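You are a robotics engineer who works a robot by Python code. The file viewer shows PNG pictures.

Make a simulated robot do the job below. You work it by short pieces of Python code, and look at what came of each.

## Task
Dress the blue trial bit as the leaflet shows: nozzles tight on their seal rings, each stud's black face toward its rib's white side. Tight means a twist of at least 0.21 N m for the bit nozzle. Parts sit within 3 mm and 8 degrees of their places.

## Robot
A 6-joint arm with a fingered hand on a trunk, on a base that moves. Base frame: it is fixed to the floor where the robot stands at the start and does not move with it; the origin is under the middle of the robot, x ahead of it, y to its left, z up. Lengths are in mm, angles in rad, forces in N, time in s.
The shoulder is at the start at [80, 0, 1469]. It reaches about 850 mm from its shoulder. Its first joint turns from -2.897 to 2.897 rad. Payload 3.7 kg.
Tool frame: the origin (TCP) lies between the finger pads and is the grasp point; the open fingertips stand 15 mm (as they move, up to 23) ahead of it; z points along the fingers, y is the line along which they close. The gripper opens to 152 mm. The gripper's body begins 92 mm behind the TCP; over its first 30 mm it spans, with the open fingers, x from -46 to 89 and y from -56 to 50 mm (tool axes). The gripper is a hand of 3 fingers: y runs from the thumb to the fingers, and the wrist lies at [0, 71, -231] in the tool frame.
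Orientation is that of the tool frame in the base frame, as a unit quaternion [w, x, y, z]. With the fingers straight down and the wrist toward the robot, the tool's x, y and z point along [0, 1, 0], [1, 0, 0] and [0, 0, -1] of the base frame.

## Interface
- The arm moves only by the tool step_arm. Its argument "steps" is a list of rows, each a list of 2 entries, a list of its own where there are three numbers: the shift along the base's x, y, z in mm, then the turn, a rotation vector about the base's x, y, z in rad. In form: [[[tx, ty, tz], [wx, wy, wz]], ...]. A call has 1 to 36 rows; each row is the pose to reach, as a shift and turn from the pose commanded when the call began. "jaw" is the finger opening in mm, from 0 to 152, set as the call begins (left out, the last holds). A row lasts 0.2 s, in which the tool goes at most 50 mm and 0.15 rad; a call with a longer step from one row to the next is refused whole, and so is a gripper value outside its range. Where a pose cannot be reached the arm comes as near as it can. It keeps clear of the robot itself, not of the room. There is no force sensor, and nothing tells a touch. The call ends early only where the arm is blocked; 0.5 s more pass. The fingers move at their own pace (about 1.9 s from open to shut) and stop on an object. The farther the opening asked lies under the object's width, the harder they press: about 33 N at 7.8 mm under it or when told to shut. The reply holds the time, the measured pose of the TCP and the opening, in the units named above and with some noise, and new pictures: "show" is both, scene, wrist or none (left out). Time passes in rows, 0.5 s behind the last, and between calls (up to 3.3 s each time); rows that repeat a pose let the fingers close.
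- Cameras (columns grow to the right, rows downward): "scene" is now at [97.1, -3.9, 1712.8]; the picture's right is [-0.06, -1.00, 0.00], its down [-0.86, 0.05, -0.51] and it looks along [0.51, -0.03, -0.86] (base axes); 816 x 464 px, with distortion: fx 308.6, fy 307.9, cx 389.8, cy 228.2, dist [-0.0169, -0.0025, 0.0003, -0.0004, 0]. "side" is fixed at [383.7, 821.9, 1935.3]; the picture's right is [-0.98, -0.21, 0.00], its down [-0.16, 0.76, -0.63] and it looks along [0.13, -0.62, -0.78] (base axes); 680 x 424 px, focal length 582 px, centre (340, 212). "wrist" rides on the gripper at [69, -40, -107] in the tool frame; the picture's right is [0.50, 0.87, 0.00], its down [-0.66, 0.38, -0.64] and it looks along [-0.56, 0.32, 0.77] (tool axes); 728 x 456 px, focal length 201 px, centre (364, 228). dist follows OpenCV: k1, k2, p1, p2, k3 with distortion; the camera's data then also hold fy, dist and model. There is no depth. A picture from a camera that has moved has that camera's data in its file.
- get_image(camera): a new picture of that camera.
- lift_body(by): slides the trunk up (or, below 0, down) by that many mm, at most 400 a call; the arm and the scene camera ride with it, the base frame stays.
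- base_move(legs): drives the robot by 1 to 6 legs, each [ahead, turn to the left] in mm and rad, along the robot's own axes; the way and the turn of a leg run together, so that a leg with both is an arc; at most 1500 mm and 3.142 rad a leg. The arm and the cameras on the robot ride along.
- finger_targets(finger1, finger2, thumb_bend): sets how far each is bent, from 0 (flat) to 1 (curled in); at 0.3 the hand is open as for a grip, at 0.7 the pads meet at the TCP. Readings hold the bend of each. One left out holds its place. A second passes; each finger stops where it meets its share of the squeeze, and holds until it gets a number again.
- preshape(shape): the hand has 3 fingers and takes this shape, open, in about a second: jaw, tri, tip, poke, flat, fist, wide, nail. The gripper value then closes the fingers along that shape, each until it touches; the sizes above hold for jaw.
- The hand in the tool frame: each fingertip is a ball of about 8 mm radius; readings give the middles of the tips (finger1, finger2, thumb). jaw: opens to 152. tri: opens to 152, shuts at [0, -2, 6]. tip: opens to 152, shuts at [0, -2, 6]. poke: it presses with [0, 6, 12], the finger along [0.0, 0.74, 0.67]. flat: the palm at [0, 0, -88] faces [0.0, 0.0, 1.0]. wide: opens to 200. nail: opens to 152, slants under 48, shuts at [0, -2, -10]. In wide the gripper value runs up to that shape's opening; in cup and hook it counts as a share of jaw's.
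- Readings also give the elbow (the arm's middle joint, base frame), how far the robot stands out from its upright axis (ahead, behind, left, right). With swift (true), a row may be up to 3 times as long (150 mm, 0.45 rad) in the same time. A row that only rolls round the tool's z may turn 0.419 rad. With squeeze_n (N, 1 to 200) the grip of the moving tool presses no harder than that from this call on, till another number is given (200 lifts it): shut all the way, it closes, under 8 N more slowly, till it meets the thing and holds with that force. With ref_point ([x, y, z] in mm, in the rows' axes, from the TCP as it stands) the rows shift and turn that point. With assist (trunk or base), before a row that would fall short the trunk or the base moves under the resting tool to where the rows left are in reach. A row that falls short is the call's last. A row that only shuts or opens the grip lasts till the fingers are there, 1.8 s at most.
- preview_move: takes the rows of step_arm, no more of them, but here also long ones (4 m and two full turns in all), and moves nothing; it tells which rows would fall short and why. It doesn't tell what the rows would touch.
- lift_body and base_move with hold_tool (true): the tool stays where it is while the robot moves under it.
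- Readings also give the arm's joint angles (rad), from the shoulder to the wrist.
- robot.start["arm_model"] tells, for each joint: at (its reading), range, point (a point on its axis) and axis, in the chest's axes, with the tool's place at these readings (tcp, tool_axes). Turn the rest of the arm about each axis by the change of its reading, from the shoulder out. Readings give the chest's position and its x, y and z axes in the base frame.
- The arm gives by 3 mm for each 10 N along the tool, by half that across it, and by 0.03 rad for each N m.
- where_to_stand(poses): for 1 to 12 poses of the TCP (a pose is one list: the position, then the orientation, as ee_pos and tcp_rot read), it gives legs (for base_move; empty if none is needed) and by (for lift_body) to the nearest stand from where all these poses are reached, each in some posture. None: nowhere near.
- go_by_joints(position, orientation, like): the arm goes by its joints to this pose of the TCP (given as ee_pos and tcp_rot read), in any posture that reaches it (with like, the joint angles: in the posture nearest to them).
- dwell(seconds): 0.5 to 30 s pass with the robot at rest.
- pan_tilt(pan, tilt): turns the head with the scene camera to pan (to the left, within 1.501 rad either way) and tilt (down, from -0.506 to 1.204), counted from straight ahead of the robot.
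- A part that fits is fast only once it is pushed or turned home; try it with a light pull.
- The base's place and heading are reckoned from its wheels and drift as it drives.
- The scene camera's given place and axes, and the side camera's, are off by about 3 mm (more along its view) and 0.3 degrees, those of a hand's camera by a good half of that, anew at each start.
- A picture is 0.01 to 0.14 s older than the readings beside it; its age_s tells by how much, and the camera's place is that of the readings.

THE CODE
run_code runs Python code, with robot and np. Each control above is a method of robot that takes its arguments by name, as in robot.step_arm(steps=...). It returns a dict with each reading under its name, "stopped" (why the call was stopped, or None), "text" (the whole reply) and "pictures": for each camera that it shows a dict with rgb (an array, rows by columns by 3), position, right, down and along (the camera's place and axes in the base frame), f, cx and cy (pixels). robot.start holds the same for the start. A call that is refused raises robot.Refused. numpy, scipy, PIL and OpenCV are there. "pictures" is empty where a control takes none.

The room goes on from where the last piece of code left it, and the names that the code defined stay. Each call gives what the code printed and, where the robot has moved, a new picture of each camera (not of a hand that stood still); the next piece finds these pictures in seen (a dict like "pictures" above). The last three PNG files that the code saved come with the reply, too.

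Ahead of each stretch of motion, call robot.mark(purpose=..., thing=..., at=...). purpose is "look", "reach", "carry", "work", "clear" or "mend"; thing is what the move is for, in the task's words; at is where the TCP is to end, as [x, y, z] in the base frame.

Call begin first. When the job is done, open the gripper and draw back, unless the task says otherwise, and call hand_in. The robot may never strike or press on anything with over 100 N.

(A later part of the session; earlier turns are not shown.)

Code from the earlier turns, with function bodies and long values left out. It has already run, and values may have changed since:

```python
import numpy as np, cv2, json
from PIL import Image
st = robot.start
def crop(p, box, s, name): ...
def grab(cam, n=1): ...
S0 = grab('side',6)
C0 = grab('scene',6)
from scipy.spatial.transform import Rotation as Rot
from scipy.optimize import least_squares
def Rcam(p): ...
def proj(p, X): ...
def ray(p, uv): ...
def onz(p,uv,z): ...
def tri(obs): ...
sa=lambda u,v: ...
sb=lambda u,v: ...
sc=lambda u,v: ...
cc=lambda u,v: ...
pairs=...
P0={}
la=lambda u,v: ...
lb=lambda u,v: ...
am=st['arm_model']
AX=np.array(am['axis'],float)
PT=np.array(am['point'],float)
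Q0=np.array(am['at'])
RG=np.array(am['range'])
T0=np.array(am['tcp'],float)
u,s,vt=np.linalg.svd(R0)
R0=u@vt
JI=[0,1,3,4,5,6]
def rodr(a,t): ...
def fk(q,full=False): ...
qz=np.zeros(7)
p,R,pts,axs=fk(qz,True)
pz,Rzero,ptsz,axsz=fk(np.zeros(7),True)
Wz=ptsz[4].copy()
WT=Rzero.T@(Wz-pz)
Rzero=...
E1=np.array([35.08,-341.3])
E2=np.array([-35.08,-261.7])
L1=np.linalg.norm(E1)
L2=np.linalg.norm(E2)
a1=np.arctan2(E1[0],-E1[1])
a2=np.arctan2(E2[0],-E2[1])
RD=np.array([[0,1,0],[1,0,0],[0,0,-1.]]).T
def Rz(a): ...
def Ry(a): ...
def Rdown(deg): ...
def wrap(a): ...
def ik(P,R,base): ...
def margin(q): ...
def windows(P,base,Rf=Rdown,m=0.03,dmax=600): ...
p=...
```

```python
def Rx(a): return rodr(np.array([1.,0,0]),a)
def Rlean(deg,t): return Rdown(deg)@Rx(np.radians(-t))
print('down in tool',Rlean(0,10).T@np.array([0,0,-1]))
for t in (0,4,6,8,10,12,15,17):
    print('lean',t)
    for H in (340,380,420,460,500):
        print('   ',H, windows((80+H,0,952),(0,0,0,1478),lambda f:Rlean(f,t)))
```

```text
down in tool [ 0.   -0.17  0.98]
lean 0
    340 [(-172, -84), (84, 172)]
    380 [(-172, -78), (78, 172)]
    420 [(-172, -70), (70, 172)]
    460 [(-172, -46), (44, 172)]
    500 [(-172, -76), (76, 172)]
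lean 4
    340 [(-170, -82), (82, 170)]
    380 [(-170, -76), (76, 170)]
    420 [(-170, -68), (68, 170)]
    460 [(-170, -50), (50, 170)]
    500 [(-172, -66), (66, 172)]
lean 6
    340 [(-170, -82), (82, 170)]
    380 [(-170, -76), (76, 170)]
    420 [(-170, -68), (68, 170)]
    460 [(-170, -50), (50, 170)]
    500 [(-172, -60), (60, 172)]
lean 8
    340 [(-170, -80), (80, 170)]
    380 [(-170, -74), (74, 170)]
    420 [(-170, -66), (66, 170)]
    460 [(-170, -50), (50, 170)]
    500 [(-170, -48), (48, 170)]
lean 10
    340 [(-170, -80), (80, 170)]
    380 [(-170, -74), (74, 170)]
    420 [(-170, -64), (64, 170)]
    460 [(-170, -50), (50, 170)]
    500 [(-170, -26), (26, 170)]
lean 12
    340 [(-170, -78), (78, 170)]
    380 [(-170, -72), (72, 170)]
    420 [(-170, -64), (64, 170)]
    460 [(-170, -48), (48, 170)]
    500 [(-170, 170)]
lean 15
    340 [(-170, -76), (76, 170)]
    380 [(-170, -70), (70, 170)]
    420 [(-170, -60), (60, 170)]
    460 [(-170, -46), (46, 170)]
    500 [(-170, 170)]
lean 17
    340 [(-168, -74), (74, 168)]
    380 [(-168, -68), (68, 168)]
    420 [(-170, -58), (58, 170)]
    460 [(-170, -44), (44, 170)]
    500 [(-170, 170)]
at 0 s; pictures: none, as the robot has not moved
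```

```python
def q2R(q): return Rot.from_quat([q[1],q[2],q[3],q[0]]).as_matrix()
def R2q(R): x,y,z,w=Rot.from_matrix(R).as_quat(); return [w,x,y,z]
def rv(R): return Rot.from_matrix(R).as_rotvec()
def ex(w): return Rot.from_rotvec(w).as_matrix()
def slerp(Ra,Rb,t): return ex(rv(Rb@Ra.T)*t)@Ra
def yawof(R): return np.degrees(np.arctan2(R[1,1],R[0,1]))
class G: pass
G.P=np.array(st['ee_pos'],float); G.R=RD.copy(); G.last=st; G.log=[]
def base_of(r=None):
    r=r or G.last; c=r['chest position']; a=r['chest axes'][0]
    return (c[0],c[1],np.arctan2(a[1],a[0]),c[2])
def dense(wps,blend):
    # wps: list of (P,R,vmax) ; first is the start
    out=[]; n=len(wps)
    def lerp(a,b,t): return (a[0]+(b[0]-a[0])*t, slerp(a[1],b[1],t), b[2])
    cur=wps[0]
    for i in range(1,n):
        a,b=wps[i-1],wps[i]; L=np.linalg.norm(b[0]-a[0]); bl=blend[i-1] if isinstance(blend,(list,tuple)) else blend
        if i<n-1 and bl>0:
            c=wps[i+1]; L2_=np.linalg.norm(c[0]-b[0])
            e=lerp(a,b,1-min(0.5,bl/max(L,1e-6))); s=lerp(b,c,min(0.5,bl/max(L2_,1e-6)))
            for t in np.linspace(0,1,40): out.append(lerp(cur,e,t))
            for t in np.linspace(0,1,30):
                x=lerp(lerp(e,b,t),lerp(b,s,t),t); out.append((x[0],x[1],b[2]*(1-t)+c[2]*t))
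            cur=s
        else:
            for t in np.linspace(0,1,40): out.append(lerp(cur,b,t))
            cur=b
    return out
def plan(wps,blend=30,v=44,w=0.135,ease=True,start=None):
    s0=start or (G.P,G.R)
    W=[(np.array(s0[0],float),s0[1],v)]+[(np.array(x[0],float),x[1],x[2] if len(x)>2 else v) for x in wps]
    D=dense(W,blend); c=[0]
    for a,b in zip(D[:-1],D[1:]):
        c.append(c[-1]+max(np.linalg.norm(b[0]-a[0])/b[2],np.linalg.norm(rv(b[1]@a[1].T))/w,1e-9))
    c=np.array(c); T=c[-1]
    if ease and T>1.5:
        n=int(np.ceil(T+1)); wt=np.ones(n); wt[0]=wt[-1]=0.5
    else:
        n=max(1,int(np.ceil(T-1e-6))); wt=np.ones(n)
    ts=np.cumsum(wt)/wt.sum()*T; out=[]
    for t in ts:
        i=min(max(np.searchsorted(c,t),1),len(c)-1); f=np.clip((t-c[i-1])/(c[i]-c[i-1]),0,1)
        out.append((D[i-1][0]+(D[i][0]-D[i-1][0])*f, slerp(D[i-1][1],D[i][1],f)))
    out[-1]=(W[-1][0],W[-1][1])
    return out
def rows_of(poses): return [[(p-G.P).tolist(), rv(R@G.R.T).tolist()] for p,R in poses]
def check(poses,base=None,verbose=False):
    base=base or base_of(); ms=[]
    for p,R in poses:
        q=ik(p,R,base); ms.append(margin(q))
        if verbose: print(p,round(yawof(R)),q,round(ms[-1],2))
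    return min(ms)
def note(r):
    G.last=r; G.log.append({k:v for k,v in r.items() if k not in('pictures','text')})
def rep(r=None):
    r=r or G.last; R=q2R(r['tcp_rot'])
    print('t',r['clock'],'stop',r['stopped'],'pos',r['ee_pos'],'err',np.array(r['ee_pos'])-G.P,'rerr(deg)',np.degrees(rv(R@G.R.T)),'yaw %.1f'%yawof(R),'w',r['grip_width'],'zc',r['chest position'][2])
    print('   tips',r['fingertips'],'q',r['joint angles'])
def run(poses,quiet=False,**kw):
    assert len(poses)<=36, len(poses)
    r=robot.step_arm(steps=rows_of(poses),**kw)
    G.P,G.R=poses[-1][0].copy(),poses[-1][1].copy(); note(r)
    if not quiet or r['stopped']: rep(r)
    if r['stopped']: print(r['text'])
    return r
TH=np.radians(-22.7); UU=np.array([np.cos(TH),np.sin(TH)]); VV=np.array([-np.sin(TH),np.cos(TH)])
A=210*UU+515*VV; baseA=(A[0],A[1],TH,1478); print('stand A',A)
def tobase(P,base):
    return Rz(base[2]).T@(np.array(P)-np.array([base[0],base[1],0]))
for k in ['ring1','ring4','noz1','noz4']: print(k,windows(P0[k]+[0,0,5],baseA),windows(P0[k]+[0,0,100],baseA))
for k in P0:
    if 'bore' in k: print(k,windows(P0[k]+[0,0,18],baseA),windows(P0[k]+[0,0,60],baseA))
h=tobase(P0['ring1'],baseA); h[2]=880; print(h)
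ps=plan([(np.array([325,-40,815.]),Rdown(50)),(h,Rdown(120))],blend=40)
print(len(ps),check(ps,verbose=True))
print(robot.preview_move(steps=rows_of(ps))['text'])
```

```text
stand A [392.47 394.07]
ring1 [(140, 490)] [(24, 130), (142, 248)]
ring4 [(-178, 174)] [(-176, -70), (66, 172)]
noz1 [(8, 136), (148, 276)] [(26, 134), (150, 258)]
noz4 [(38, 166), (178, 306)] [(-180, -70), (54, 164)]
bore +x-y [(10, 112), (128, 230)] [(-12, 110), (128, 252)]
bore -x-y [(-4, 100), (116, 218)] [(-26, 98), (118, 242)]
bore -x+y [(4, 98), (116, 210)] [(16, 98), (116, 198)]
bore +x+y [(18, 112), (130, 226)] [(30, 112), (132, 212)]
[312.55 -92.36 880.  ]
[328.42 -15.58 799.  ] 4 [ 0.04  0.12  0.    1.18 -0.07 -2.   -0.11] 0.01
[327.87 -19.54 801.59] 11 [ 0.02  0.11  0.    1.2  -0.15 -2.   -0.23] 0.01
[327.31 -23.5  804.19] 19 [ 0.    0.1   0.    1.23 -0.23 -1.99 -0.35] 0.02
[326.75 -27.47 806.8 ] 26 [-0.01  0.08  0.    1.26 -0.31 -1.97 -0.48] 0.03
[326.1  -31.63 809.94] 34 [-0.02  0.06  0.    1.3  -0.38 -1.95 -0.6 ] 0.06
[325.32 -36.08 813.82] 41 [-0.03  0.04  0.    1.34 -0.45 -1.92 -0.72] 0.08
[324.42 -40.77 818.36] 49 [-0.04  0.01  0.    1.39 -0.51 -1.89 -0.85] 0.12
[323.41 -45.69 823.48] 56 [-0.04 -0.02  0.    1.45 -0.57 -1.84 -0.98] 0.16
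[322.31 -50.8  829.12] 64 [-0.04 -0.05  0.    1.5  -0.62 -1.79 -1.1 ] 0.22
[321.13 -56.08 835.23] 71 [-0.04 -0.08  0.    1.56 -0.65 -1.73 -1.23] 0.28
[319.87 -61.53 841.76] 79 [-0.03 -0.12  0.    1.62 -0.68 -1.66 -1.35] 0.34
[318.55 -67.12 848.66] 86 [-0.01 -0.15  0.    1.68 -0.7  -1.59 -1.48] 0.42
[317.22 -72.73 855.62] 94 [ 0.01 -0.19  0.    1.74 -0.7  -1.51 -1.62] 0.5
[315.88 -78.34 862.59] 101 [ 0.04 -0.22  0.    1.79 -0.68 -1.42 -1.76] 0.58
[314.55 -83.95 869.55] 109 [ 0.08 -0.25  0.    1.85 -0.65 -1.33 -1.91] 0.67
[313.21 -89.56 876.52] 116 [ 0.13 -0.28  0.    1.89 -0.6  -1.25 -2.07] 0.67
[312.55 -92.36 880.  ] 120 [ 0.16 -0.29  0.    1.92 -0.56 -1.2  -2.16] 0.65
17 0.010020879272289562
every row is in reach
fingertips at the last pose, as now bent (base frame): [[229.0, -92.0, 874.0], [355.0, -20.0, 874.0], [355.0, -165.0, 874.0]]
at 0 s; pictures: scene, wrist, side
```

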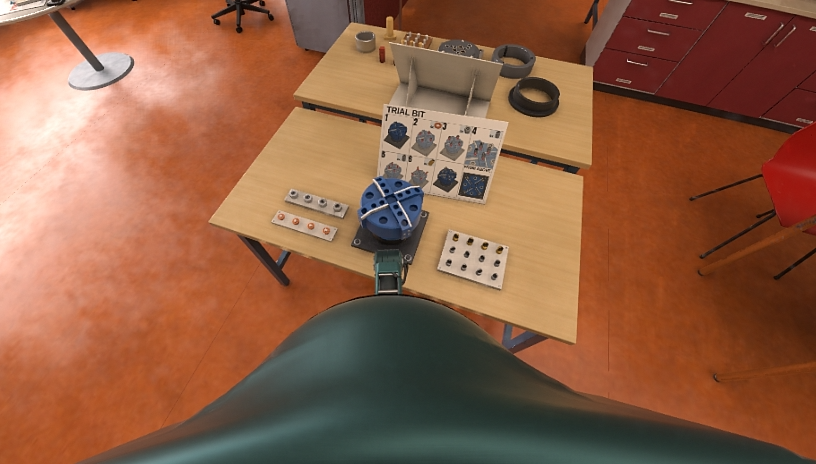

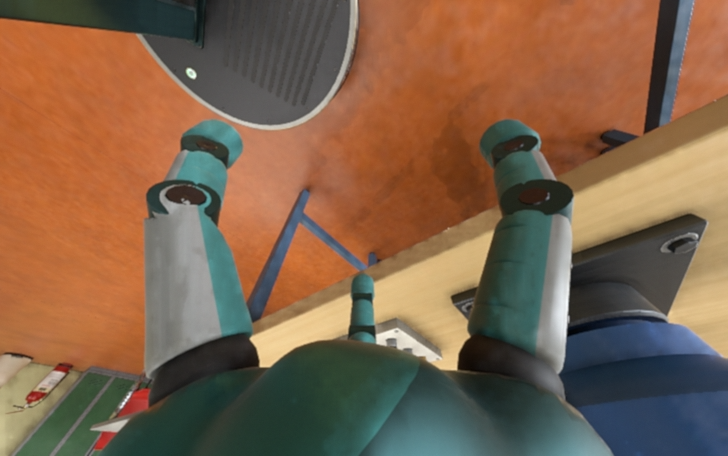

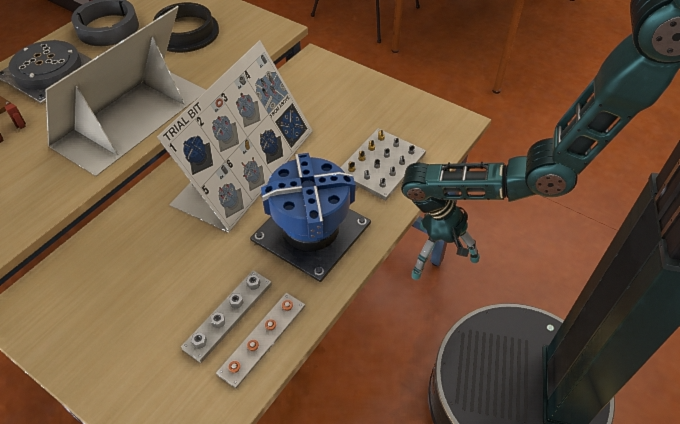

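```python
robot.mark(purpose='reach', thing='seal ring', at=[645,188,785])
ps=plan([(np.array([325,-40,815.]),Rdown(50)),(h,Rdown(113))],blend=40)
run(ps,jaw=46)
a1_=np.arctan2(A[1],A[0]); 
r=robot.base_move(legs=[[0,float(a1_)],[float(np.hypot(*A)),0],[0,float(TH-a1_)]]); note(r); print(r['text'])
```

```text
t 3.6 stop None pos [312.3, -92.9, 878.5] err [-0.25 -0.54 -1.5 ] rerr(deg) [-0.16  0.2  -0.04] yaw 113.0 w 47.0 zc 1467.6
   tips [[26.4, 16.2, 6.2], [-27.2, 16.3, 6.4], [0.0, -30.1, 6.6]] q [0.127, -0.265, 0.0, 1.894, -0.621, -1.29, -2.03]
clock: 11.8
ee_pos: [659.0, 188.6, 880.1]
tcp_rot: [-0.002, -0.007, 1.0, -0.002]
grip_width: 47.0
shape: jaw
bend: [0.58, 0.58, 0.58]
fingertips: [[26.4, 16.2, 6.2], [-27.2, 16.3, 6.4], [0.0, -30.1, 6.6]]
joint angles: [0.126, -0.265, 0.0, 1.894, -0.623, -1.29, -2.026]
elbow: [429.0, 392.1, 1132.7]
trunk travel left (down, up): [-829.0, 11.0]
robot x, y, heading: [403.6, 393.4, -0.385]
stands out: [366.0, 268.0, 304.0, 304.0]
chest position: [402.8, 394.3, 1468.8]
chest axes: [[0.9262, -0.377, 0.0], [0.377, 0.9262, 0.0], [0.0, 0.0, 1.0]]
head pan, tilt: [-0.058, 1.038]
at 12 s; pictures: scene, wrist, side
```

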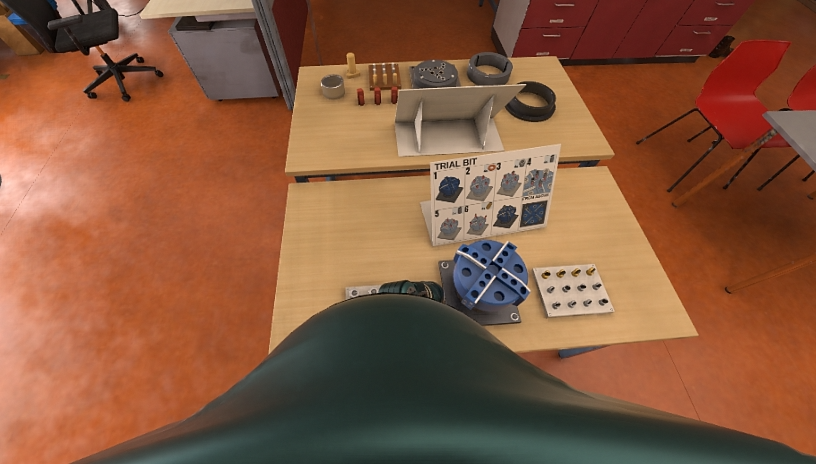

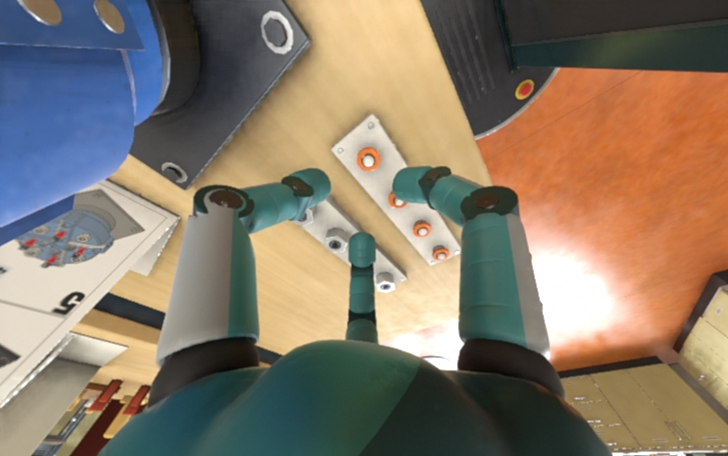

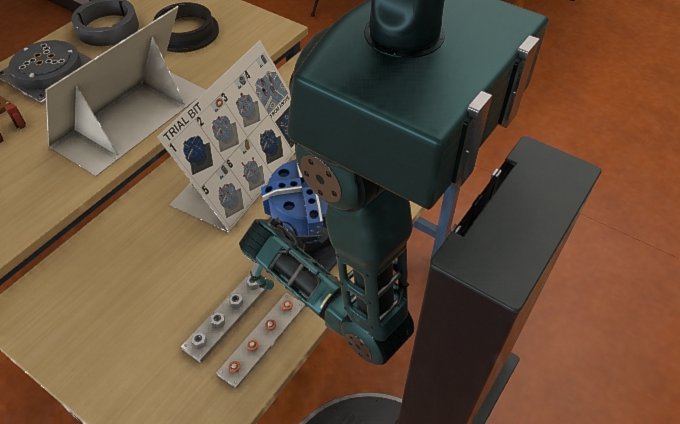

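```python
r=G.last
G.P=np.array(r['ee_pos'],float); G.R=Rdown(113+np.degrees(base_of()[2]))
print(G.P,yawof(G.R),np.degrees(rv(q2R(r['tcp_rot'])@G.R.T)))
V=[]
def shot(n=3,tag=''):
    W=grab('wrist',n); W['tag']=tag; W['rd']=dict(G.log[-1]); W['cmd']=(G.P.copy(),G.R.copy()); V.append(W); return W
W=shot(4,'hover ring1')
print({k:v for k,v in W.items() if k in('position','right','down','along')})
Rt=q2R(r['tcp_rot']); print('cam in tool',Rt.T@(W['position']-np.array(r['ee_pos'])), Rcam(W)@Rt)
crop(W,(270,100,490,310),5,'a.png')
crop(W,(0,170,200,400),4.5,'b.png')
C1=grab('scene',4)
crop(C1,(420,135,570,255),8,'c.png')
print(proj(W,[P0['ring%d'%i] for i in (1,2,3,4)]))
print(proj(W,[np.array(r['ee_pos'])+Rt@np.array(t) for t in r['fingertips']]))
```

```text
[659.  188.6 880.1] 90.8517345072683 [-0.23  0.23 -0.05]
{'position': array([589.8, 150.3, 987.8]), 'right': array([-0.51,  0.86, -0.  ]), 'down': array([0.66, 0.39, 0.64]), 'along': array([ 0.55,  0.33, -0.77])}
cam in tool [  70.16  -37.75 -107.27] [[ 0.5   0.87  0.  ]
 [-0.66  0.38 -0.64]
 [-0.56  0.32  0.77]]
[[368.64 146.43]
 [398.4  188.64]
 [421.34 220.96]
 [439.   246.2 ]]
[[403.03 191.56]
 [361.84 243.39]
 [319.78 190.88]]
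at 12 s; pictures: a.png, b.png, c.png
```

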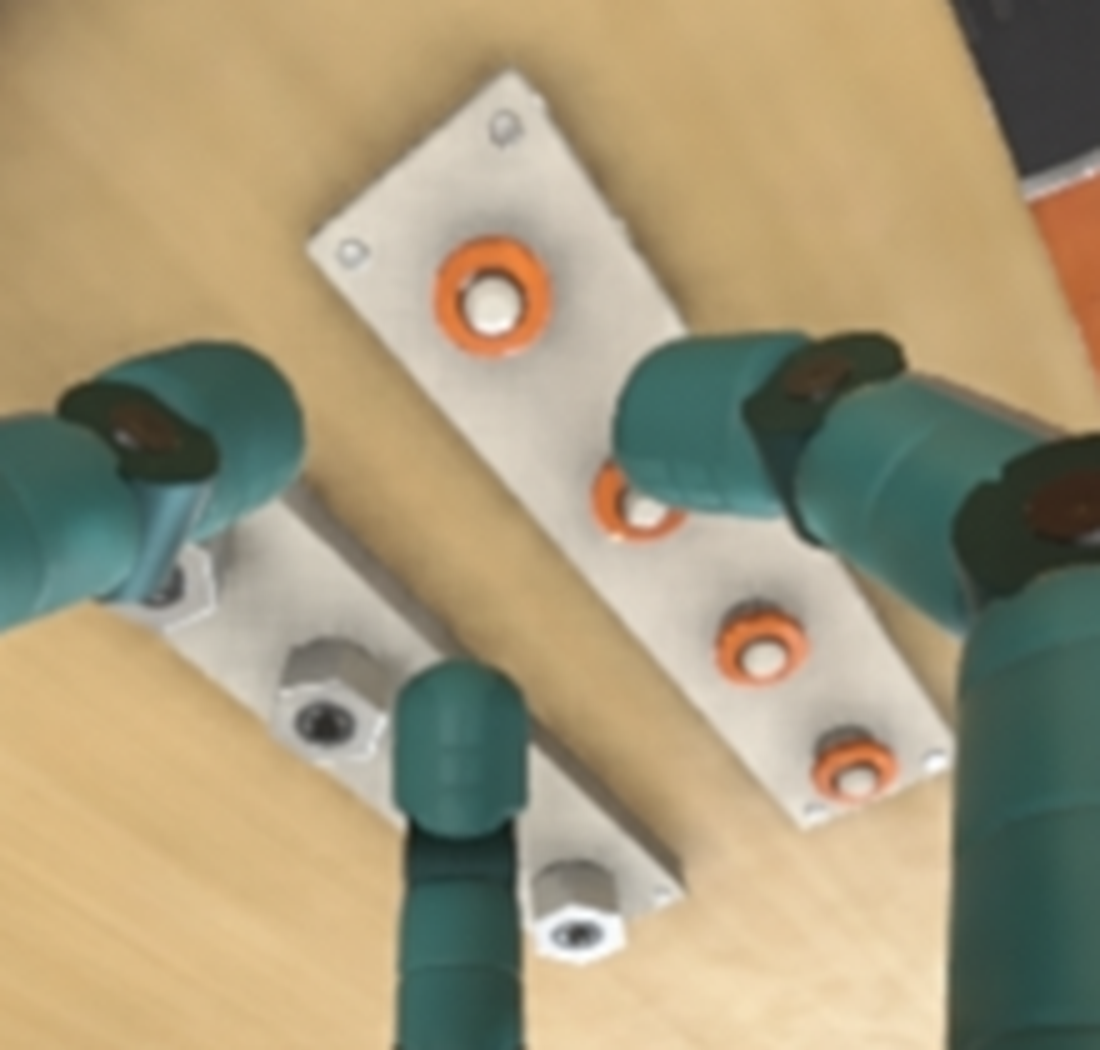

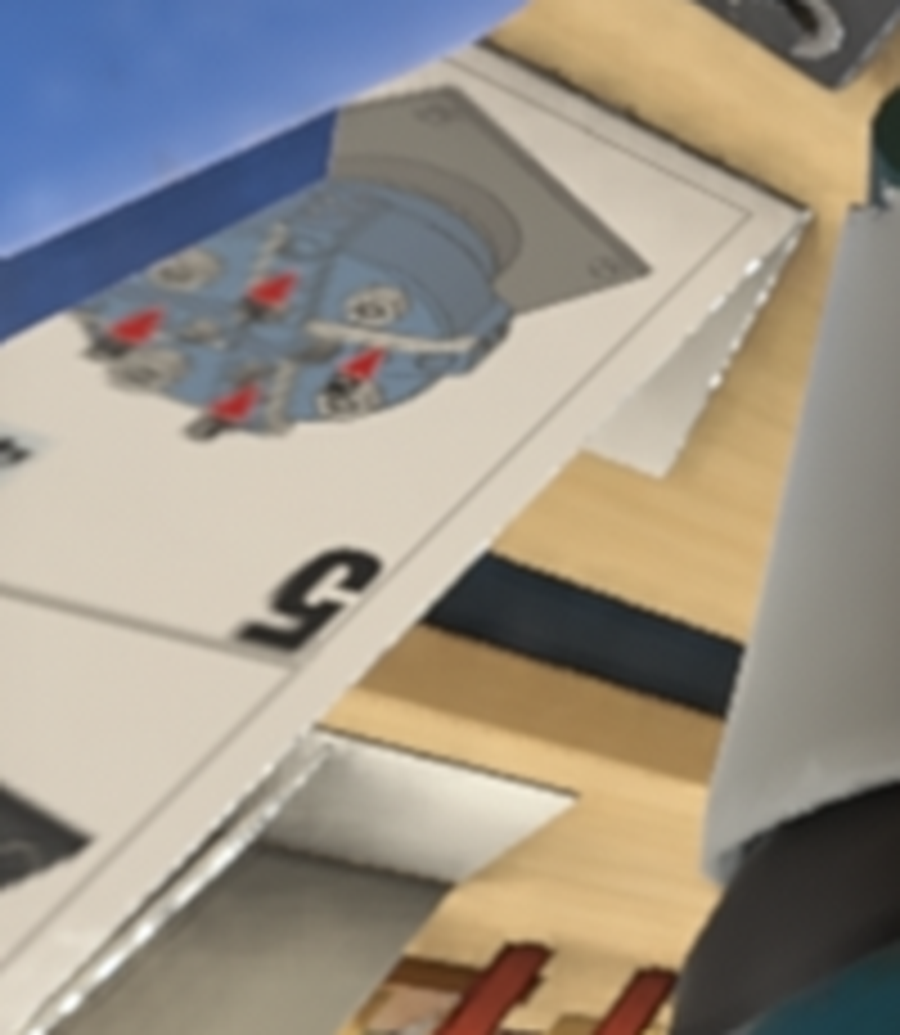

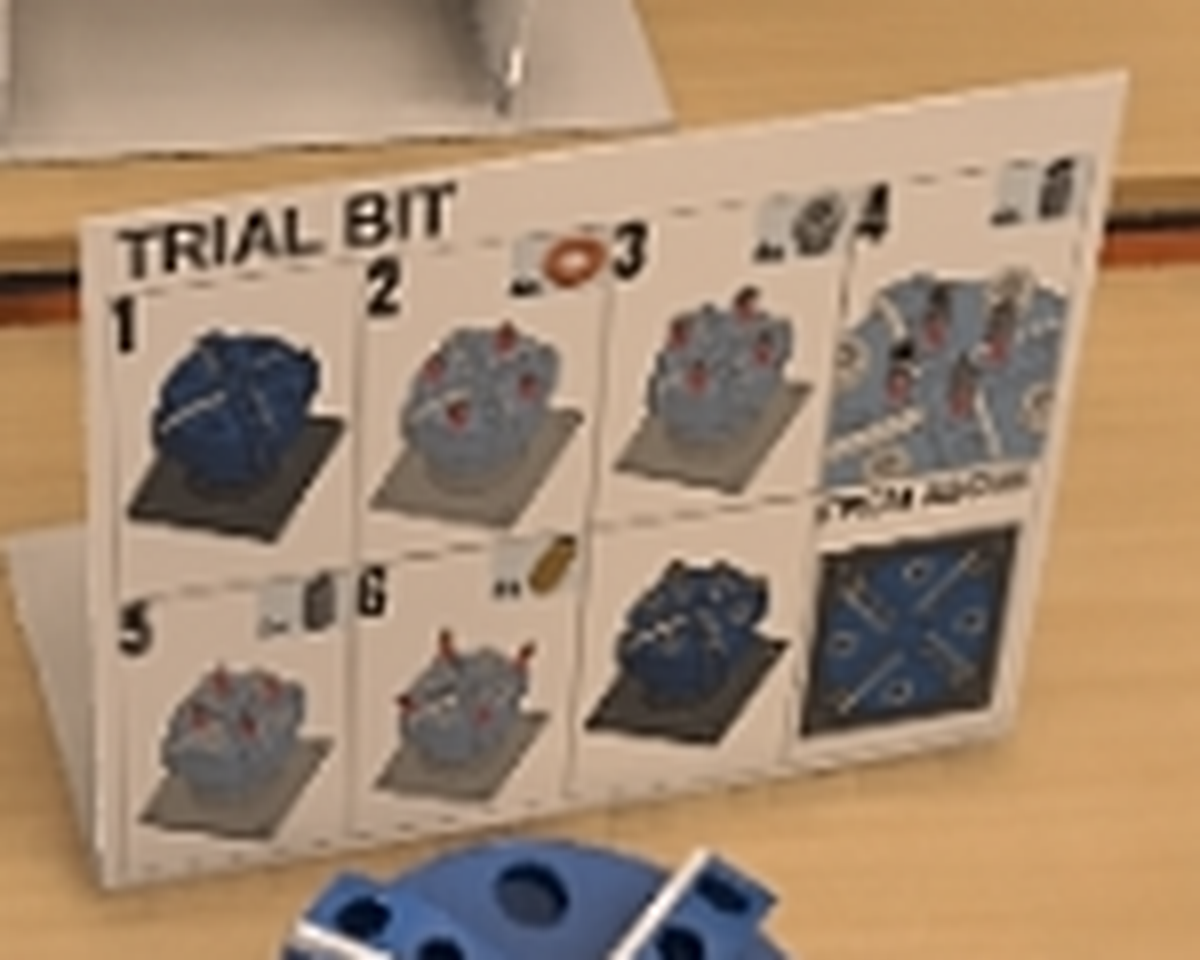

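```python
from scipy.ndimage import map_coordinates, gaussian_filter
print(seen['wrist']['position'], r['pictures'].keys())
for i in range(3):
    p=robot.get_image(camera='wrist')['pictures']['wrist']; print(p['position'],p['along']*100,p['right']*100,p['age_s'])
def samp(F,uv): 
    uv=np.atleast_2d(uv); return map_coordinates(F,[uv[:,1]-0.5,uv[:,0]-0.5],order=1,mode='nearest')
def rays(p,uvs):
    uvs=np.atleast_2d(uvs)
    if 'dist' in p: return np.array([ray(p,u) for u in uvs])
    d=np.stack([(uvs[:,0]-p['cx'])/p['f'],(uvs[:,1]-p['cy'])/p['f'],np.ones(len(uvs))],1)@Rcam(p); return d/np.linalg.norm(d,axis=1,keepdims=True)
def radial_edges(F,c,r0,r1,sign=-1,angs=None,minamp=0):
    out=[]
    for a in (np.radians(np.arange(0,360,6)) if angs is None else np.radians(angs)):
        rs=np.arange(r0,r1,0.1); d=np.array([np.cos(a),np.sin(a)]); pts=np.array(c)+rs[:,None]*d
        g=sign*(samp(F,pts+0.7*d)-samp(F,pts-0.7*d)); i=np.argmax(g)
        if g[i]<=minamp or i in(0,len(rs)-1): continue
        m=(g>0.6*g[i])&(abs(rs-rs[i])<1.5); out.append(np.array(c)+d*np.sum(rs[m]*g[m])/np.sum(g[m]))
    return np.array(out)
def orange(W):
    f=W['f32']; return (f[...,0]-0.5*f[...,1]-0.5*f[...,2])
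def torus_res(p,uvs,C,Rm,rt,n=np.array([0,0,1.])):
    a=np.radians(np.arange(0,360,2)); e1=np.cross(n,[0.3,1,0.1]); e1/=np.linalg.norm(e1); e2=np.cross(n,e1)
    cp=np.array(C)+Rm*(np.cos(a)[:,None]*e1+np.sin(a)[:,None]*e2)-np.array(p['position'])
    d=rays(p,uvs); dist=np.sqrt(np.maximum((cp**2).sum(1)[None]-(d@cp.T)**2,0)); return dist.min(1)-rt
def show(W,box,s,name,pts=(),lines=(),gamma=1.0):
    a=W['f32'] if 'f32' in W else W['rgb'].astype(np.float32)
    a=a[box[1]:box[3],box[0]:box[2]]
    a=cv2.resize(a,None,fx=s,fy=s,interpolation=cv2.INTER_CUBIC); a=(255*np.clip(a/255,0,1)**gamma).astype(np.uint8).copy()
    cols=[(255,0,0),(0,255,0),(255,255,0),(255,0,255),(0,255,255)]
    for k,P in enumerate(pts):
        for u in np.atleast_2d(P):
            if len(u): cv2.circle(a,(int((u[0]-box[0])*s),int((u[1]-box[1])*s)),2,cols[k%5],-1)
    for k,P in enumerate(lines):
        q=((np.array(P)-box[:2])*s*16-8).astype(np.int32); cv2.polylines(a,[q],False,cols[k%5],1,cv2.LINE_AA,4)
    if name: Image.fromarray(a).save(name)
    return a
F=orange(W)
E=[radial_edges(F,(368.4,159.2),8,16,minamp=15),radial_edges(F,(397.6,199.5),7,13,angs=np.arange(30,200,6),minamp=15),radial_edges(F,(422.4,230),6,12,minamp=15),radial_edges(F,(440.8,253.8),5,11,minamp=15)]
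def res(x):
    d=np.array([np.cos(x[3]),np.sin(x[3]),0])
    return np.concatenate([torus_res(W,E[i],x[:3]+60*i*d,x[4]-x[5],x[5]) for i in range(4)])
s=least_squares(res,[655,188,776,np.radians(67.3),12,2.5],loss='soft_l1',f_scale=0.3); print(s.x,np.degrees(s.x[3]),np.std(s.fun))
show(W,(340,130,470,275),8,'a.png',pts=E)
```

```text
[589.8 150.3 987.8] dict_keys(['scene'])
[589.8 150.3 987.8] [ 54.99  32.54 -76.92] [-51.14  85.93  -0.21] 0.043
[589.8 150.3 987.8] [ 54.99  32.54 -76.92] [-51.14  85.93  -0.21] 0.043
[589.8 150.3 987.8] [ 54.99  32.54 -76.92] [-51.14  85.93  -0.21] 0.043
[655.1  194.03 783.49   1.19  12.     4.43] 68.25716845085392 0.1677020958272485
at 12 s; pictures: a.png
```

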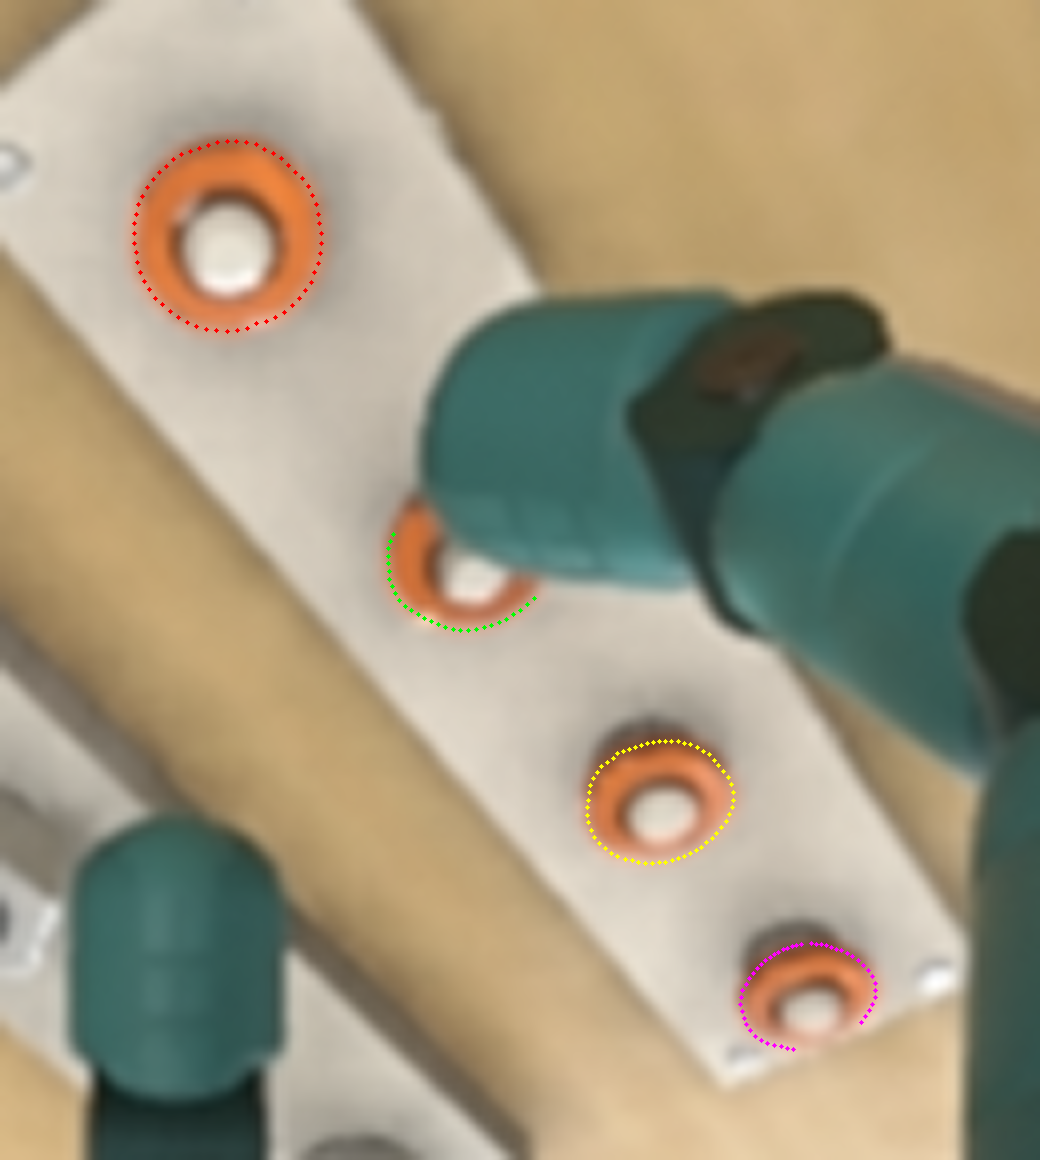

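```python
tl=np.radians(40.05); 
CR=np.array([[0.5,np.sqrt(.75),0],[-np.sqrt(.75)*np.cos(tl),0.5*np.cos(tl),-np.sin(tl)],[-np.sqrt(.75)*np.sin(tl),0.5*np.sin(tl),np.cos(tl)]])
CP=np.array([69.28,-40,-107.])
def toolpose(W):
    R=Rcam(W).T@CR; return np.array(W['position'])-R@CP, R
p,R=toolpose(W); print(p,yawof(R),np.degrees(rv(R@G.R.T)))
print(toolpose(st['pictures']['wrist'])[0])
ring=[s.x[:3]+60*i*np.array([np.cos(s.x[3]),np.sin(s.x[3]),0]) for i in range(4)]
G.P=p.copy()
ps=plan([(ring[0]+[0,0,38],Rdown(90))],v=25)
run(ps)
W=shot(4,'above ring1'); p,R=toolpose(W); print(p,p-G.P,np.degrees(rv(R@G.R.T)))
print(proj(W,ring))
show(W,(270,120,470,300),5,'a.png')
```

```text
[658.12 190.7  880.34] 90.75824372805081 [-0.27  0.22 -0.09]
[328.62 -13.47 797.7 ]
t 13.0 stop None pos [656.7, 192.9, 820.5] err [ 1.6  -1.13 -0.99] rerr(deg) [-0.11  0.23 -0.23] yaw 89.8 w 47.0 zc 1468.8
   tips [[26.4, 16.2, 6.2], [-27.2, 16.3, 6.4], [0.0, -30.1, 6.6]] q [0.117, -0.239, 0.0, 1.642, -0.681, -1.129, -1.859]
[656.24 192.8  819.53] [ 1.14 -1.22 -1.96] [-0.16  0.38 -0.24]
[[366.   189.4 ]
 [405.01 233.52]
 [433.43 265.66]
 [455.06 290.12]]
at 13 s; pictures: scene, wrist, side, a.png
```

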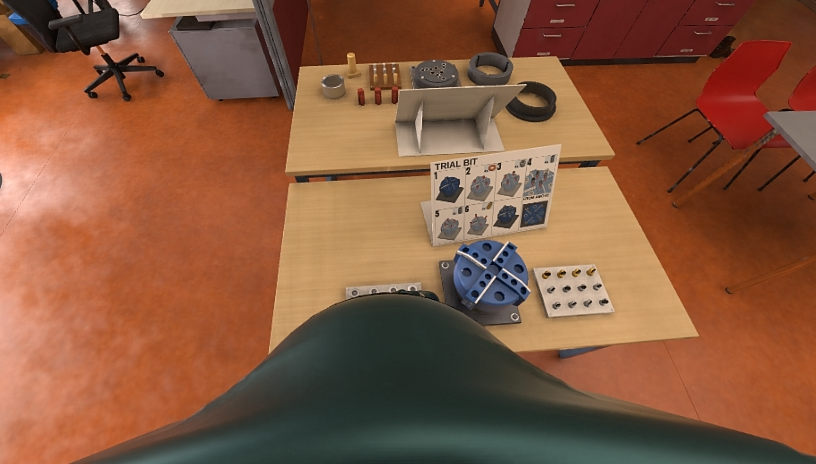

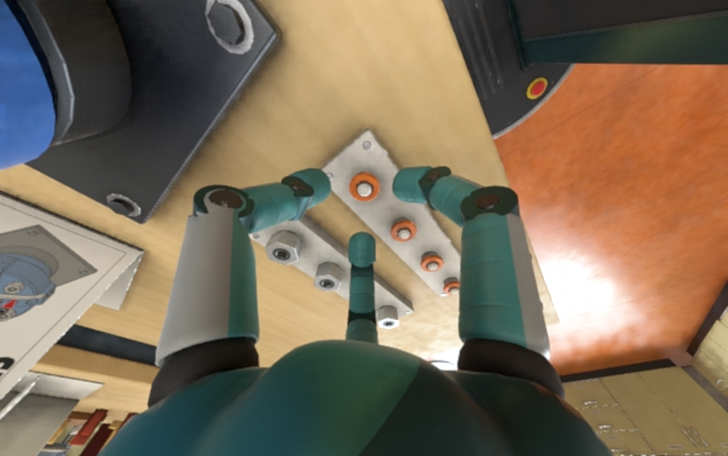

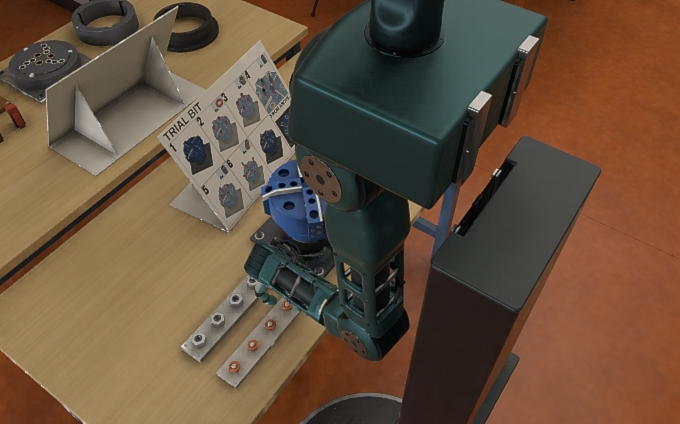

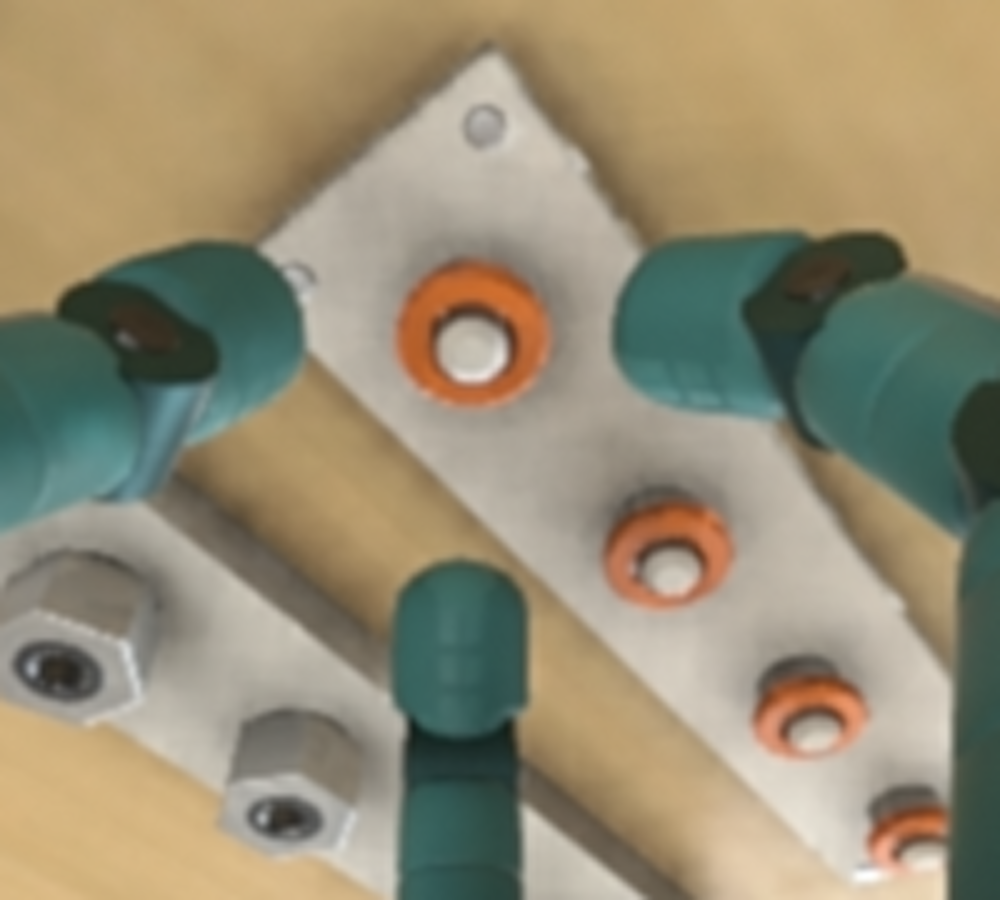

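```python
F=orange(W)
E=[radial_edges(F,(364.8,186.6),11,19,minamp=15),radial_edges(F,(403.8,231),8,16,minamp=15),radial_edges(F,(432,263.5),6,14,minamp=15),radial_edges(F,(454,289),4,12,angs=np.arange(130,290,6),minamp=15)]
for rt in (None,2.5,3.0):
    def res(x):
        d=np.array([np.cos(x[3]),np.sin(x[3]),0]); t=rt or x[5]
        return np.concatenate([torus_res(W,E[i],x[:3]+60*i*d,x[4]-t,t) for i in range(4)]+[[0.01*(x[5]-2.5)]])
    s=least_squares(res,[655,194,780,np.radians(67.3),12,2.5],loss='soft_l1',f_scale=0.3); print(s.x,np.degrees(s.x[3]),np.std(s.fun), 'in tool',R.T@(s.x[:3]-p))
show(W,(340,160,470,305),8,'a.png',pts=E)
for L in G.log:
    b=base_of(L); pf,Rf=fk(np.array(L['joint angles'])); 
    print(L['robot x, y, heading'],L['chest position'],'%.4f'%b[2],pf,Rz(b[2]).T@(np.array(L['ee_pos'])-np.array(L['chest position'])))
# fingertip outlines
for k,t in enumerate(G.last['fingertips']):
    c=CR@(np.array(t)-CP); print(k,201*c[:2]/c[2]+[364,228],'r8 px',201*8/c[2])
c=CR@(np.array([0,0,6.3])-CP); print(201*c[:2]/c[2]+[364,228])
def tproj(X):
    c=(np.atleast_2d(X)-CP)@CR.T; return 201*c[:,:2]/c[:,2:]+[364,228]
def sphere_outline(C,r):
    d=np.array(C)-CP; L=np.linalg.norm(d); d/=L; e1=np.cross(d,[0,0,1]); e1/=np.linalg.norm(e1); e2=np.cross(d,e1); a=np.radians(np.arange(0,361,6)); al=np.arcsin(r/L)
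    return CP+L*(np.cos(al)*d+np.sin(al)*(np.cos(a)[:,None]*e1+np.sin(a)[:,None]*e2))
show(W,(270,150,470,300),6,'b.png',lines=[tproj(sphere_outline(t,8)) for t in G.last['fingertips']])
```

```text
[655.09 192.71 781.81   1.19  12.14   3.5 ] 68.17173220613326 0.22055496534921454 in tool [ 0.9   0.01 37.73]
[655.27 192.82 781.59   1.19  12.32   2.5 ] 68.2136948694546 0.26443251634272913 in tool [ 0.72  0.12 37.95]
[655.17 192.76 781.71   1.19  12.23   2.5 ] 68.191605350243 0.23219717781873647 in tool [ 0.81  0.06 37.83]
[-1.7, -1.6, 0.0] [0.1, 0.3, 1467.6] 0.0000 [ 312.9   -92.58 -588.68] [ 312.2  -93.2 -589.1]
[403.6, 393.4, -0.385] [402.8, 394.3, 1468.8] -0.3866 [ 313.28  -92.66 -588.56] [ 314.85  -93.93 -588.7 ]
[403.6, 393.4, -0.385] [402.8, 394.3, 1468.8] -0.3852 [ 309.22  -90.93 -648.5 ] [ 310.97  -91.25 -648.3 ]
0 [406.55 192.21] r8 px 12.501102782139629
1 [364.66 243.88] r8 px 10.133444188843884
2 [323.31 191.5 ] r8 px 12.489299147486433
[364.   211.03]
at 13 s; pictures: a.png, b.png
```

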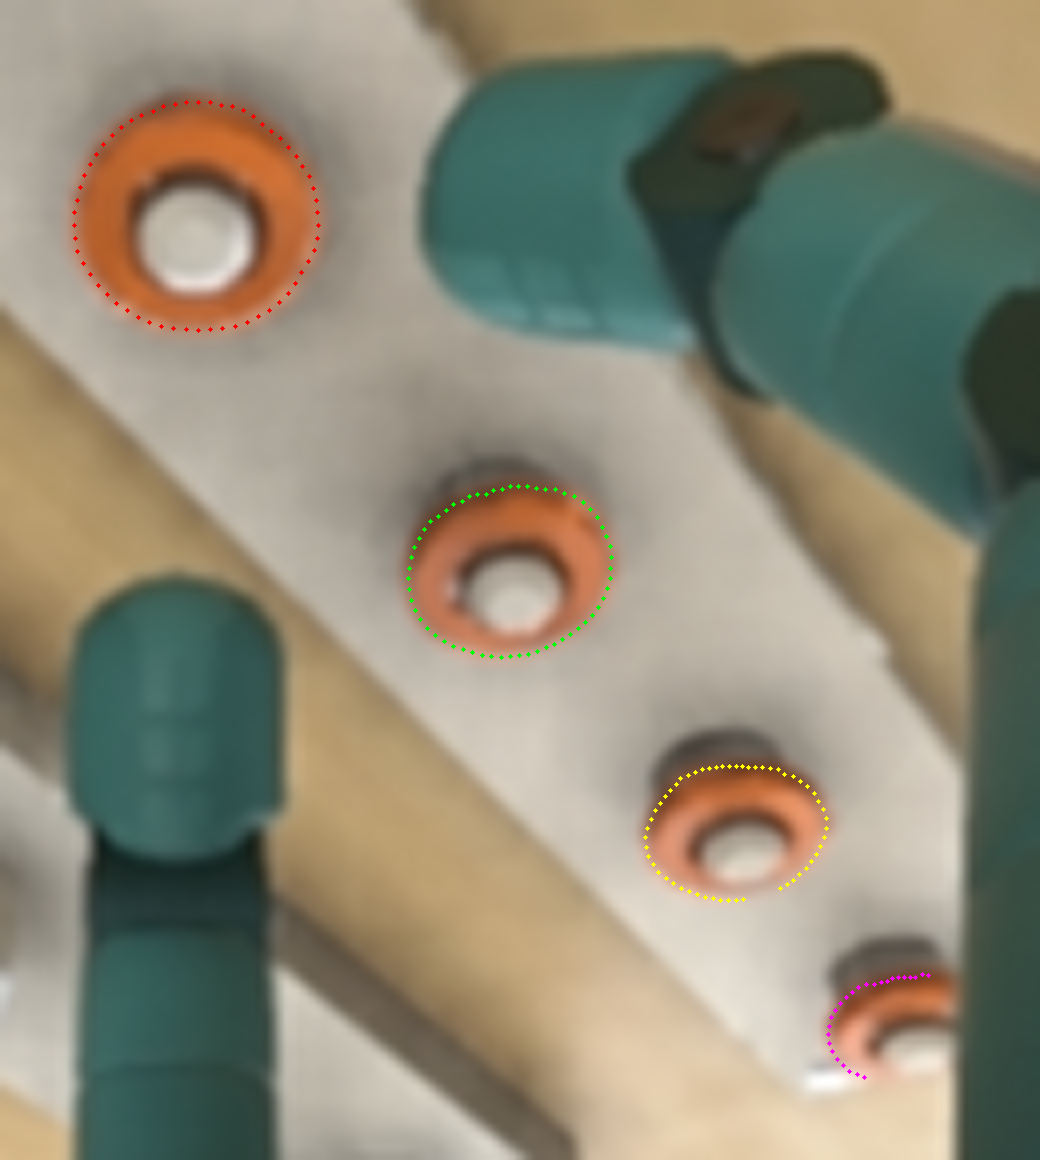

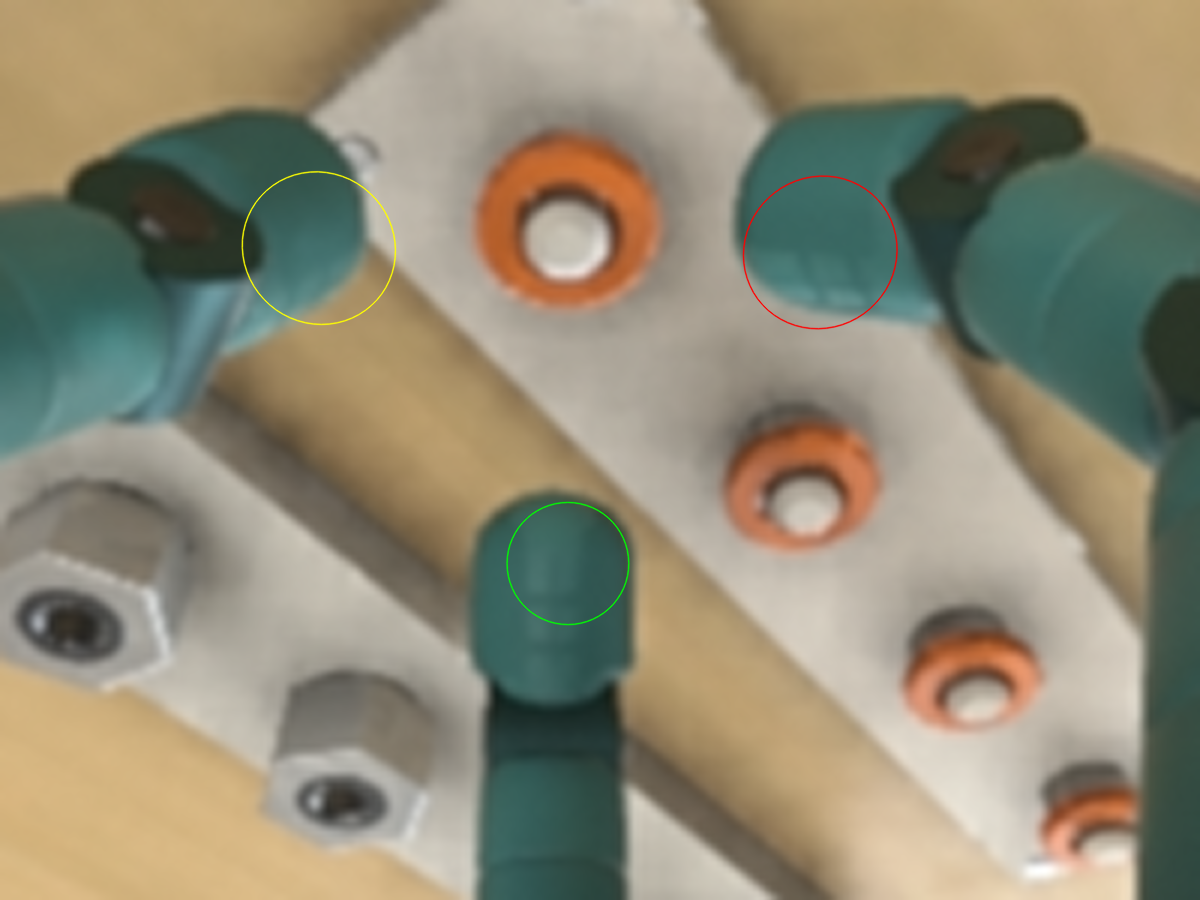

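```python
robot.mark(purpose='reach', thing='seal ring', at=[653,193,789])
d=R@np.array([0.3,2.7,30.1]); print(d)
run(plan([(G.P+d,G.R)],v=14),jaw=38)
W=shot(3,'around ring1'); show(W,(300,160,430,280),8,'a.png')
run([(G.P,G.R)],jaw=0,squeeze_n=8)
W=shot(3,'grip ring1'); show(W,(300,160,430,280),8,'b.png')
def tipcentre(r=None):
    T=np.array((r or G.last)['fingertips']); A_=2*(T[1:,:2]-T[0,:2]); b=(T[1:,:2]**2).sum(1)-(T[0,:2]**2).sum()
    c=np.linalg.solve(A_,b); return np.array([c[0],c[1],T[:,2].mean()]), np.linalg.norm(T[0,:2]-c)
print(tipcentre(), G.last['bend'])
```

```text
[ -0.49   2.62 -30.11]
t 14.1 stop None pos [656.4, 195.3, 789.7] err [ 1.79 -1.34 -1.68] rerr(deg) [-0.23  0.46 -0.23] yaw 89.8 w 38.2 zc 1468.8
   tips [[23.3, 12.5, 6.1], [-23.2, 12.9, 6.3], [0.4, -27.1, 5.4]] q [0.11, -0.211, 0.0, 1.497, -0.723, -1.044, -1.766]
t 15.4 stop None pos [656.7, 195.3, 790.2] err [ 2.09 -1.34 -1.18] rerr(deg) [-0.34  0.23 -0.34] yaw 89.7 w 19.7 zc 1468.8
   tips [[15.0, 9.0, 4.9], [-16.8, 8.6, 5.4], [0.1, -16.2, 5.9]] q [0.11, -0.213, 0.0, 1.501, -0.723, -1.044, -1.766]
(array([-0.81,  1.34,  5.4 ]), np.float64(17.564144388990268)) [0.66, 0.64, 0.65]
at 15 s; pictures: scene, wrist, side, a.png, b.png
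```

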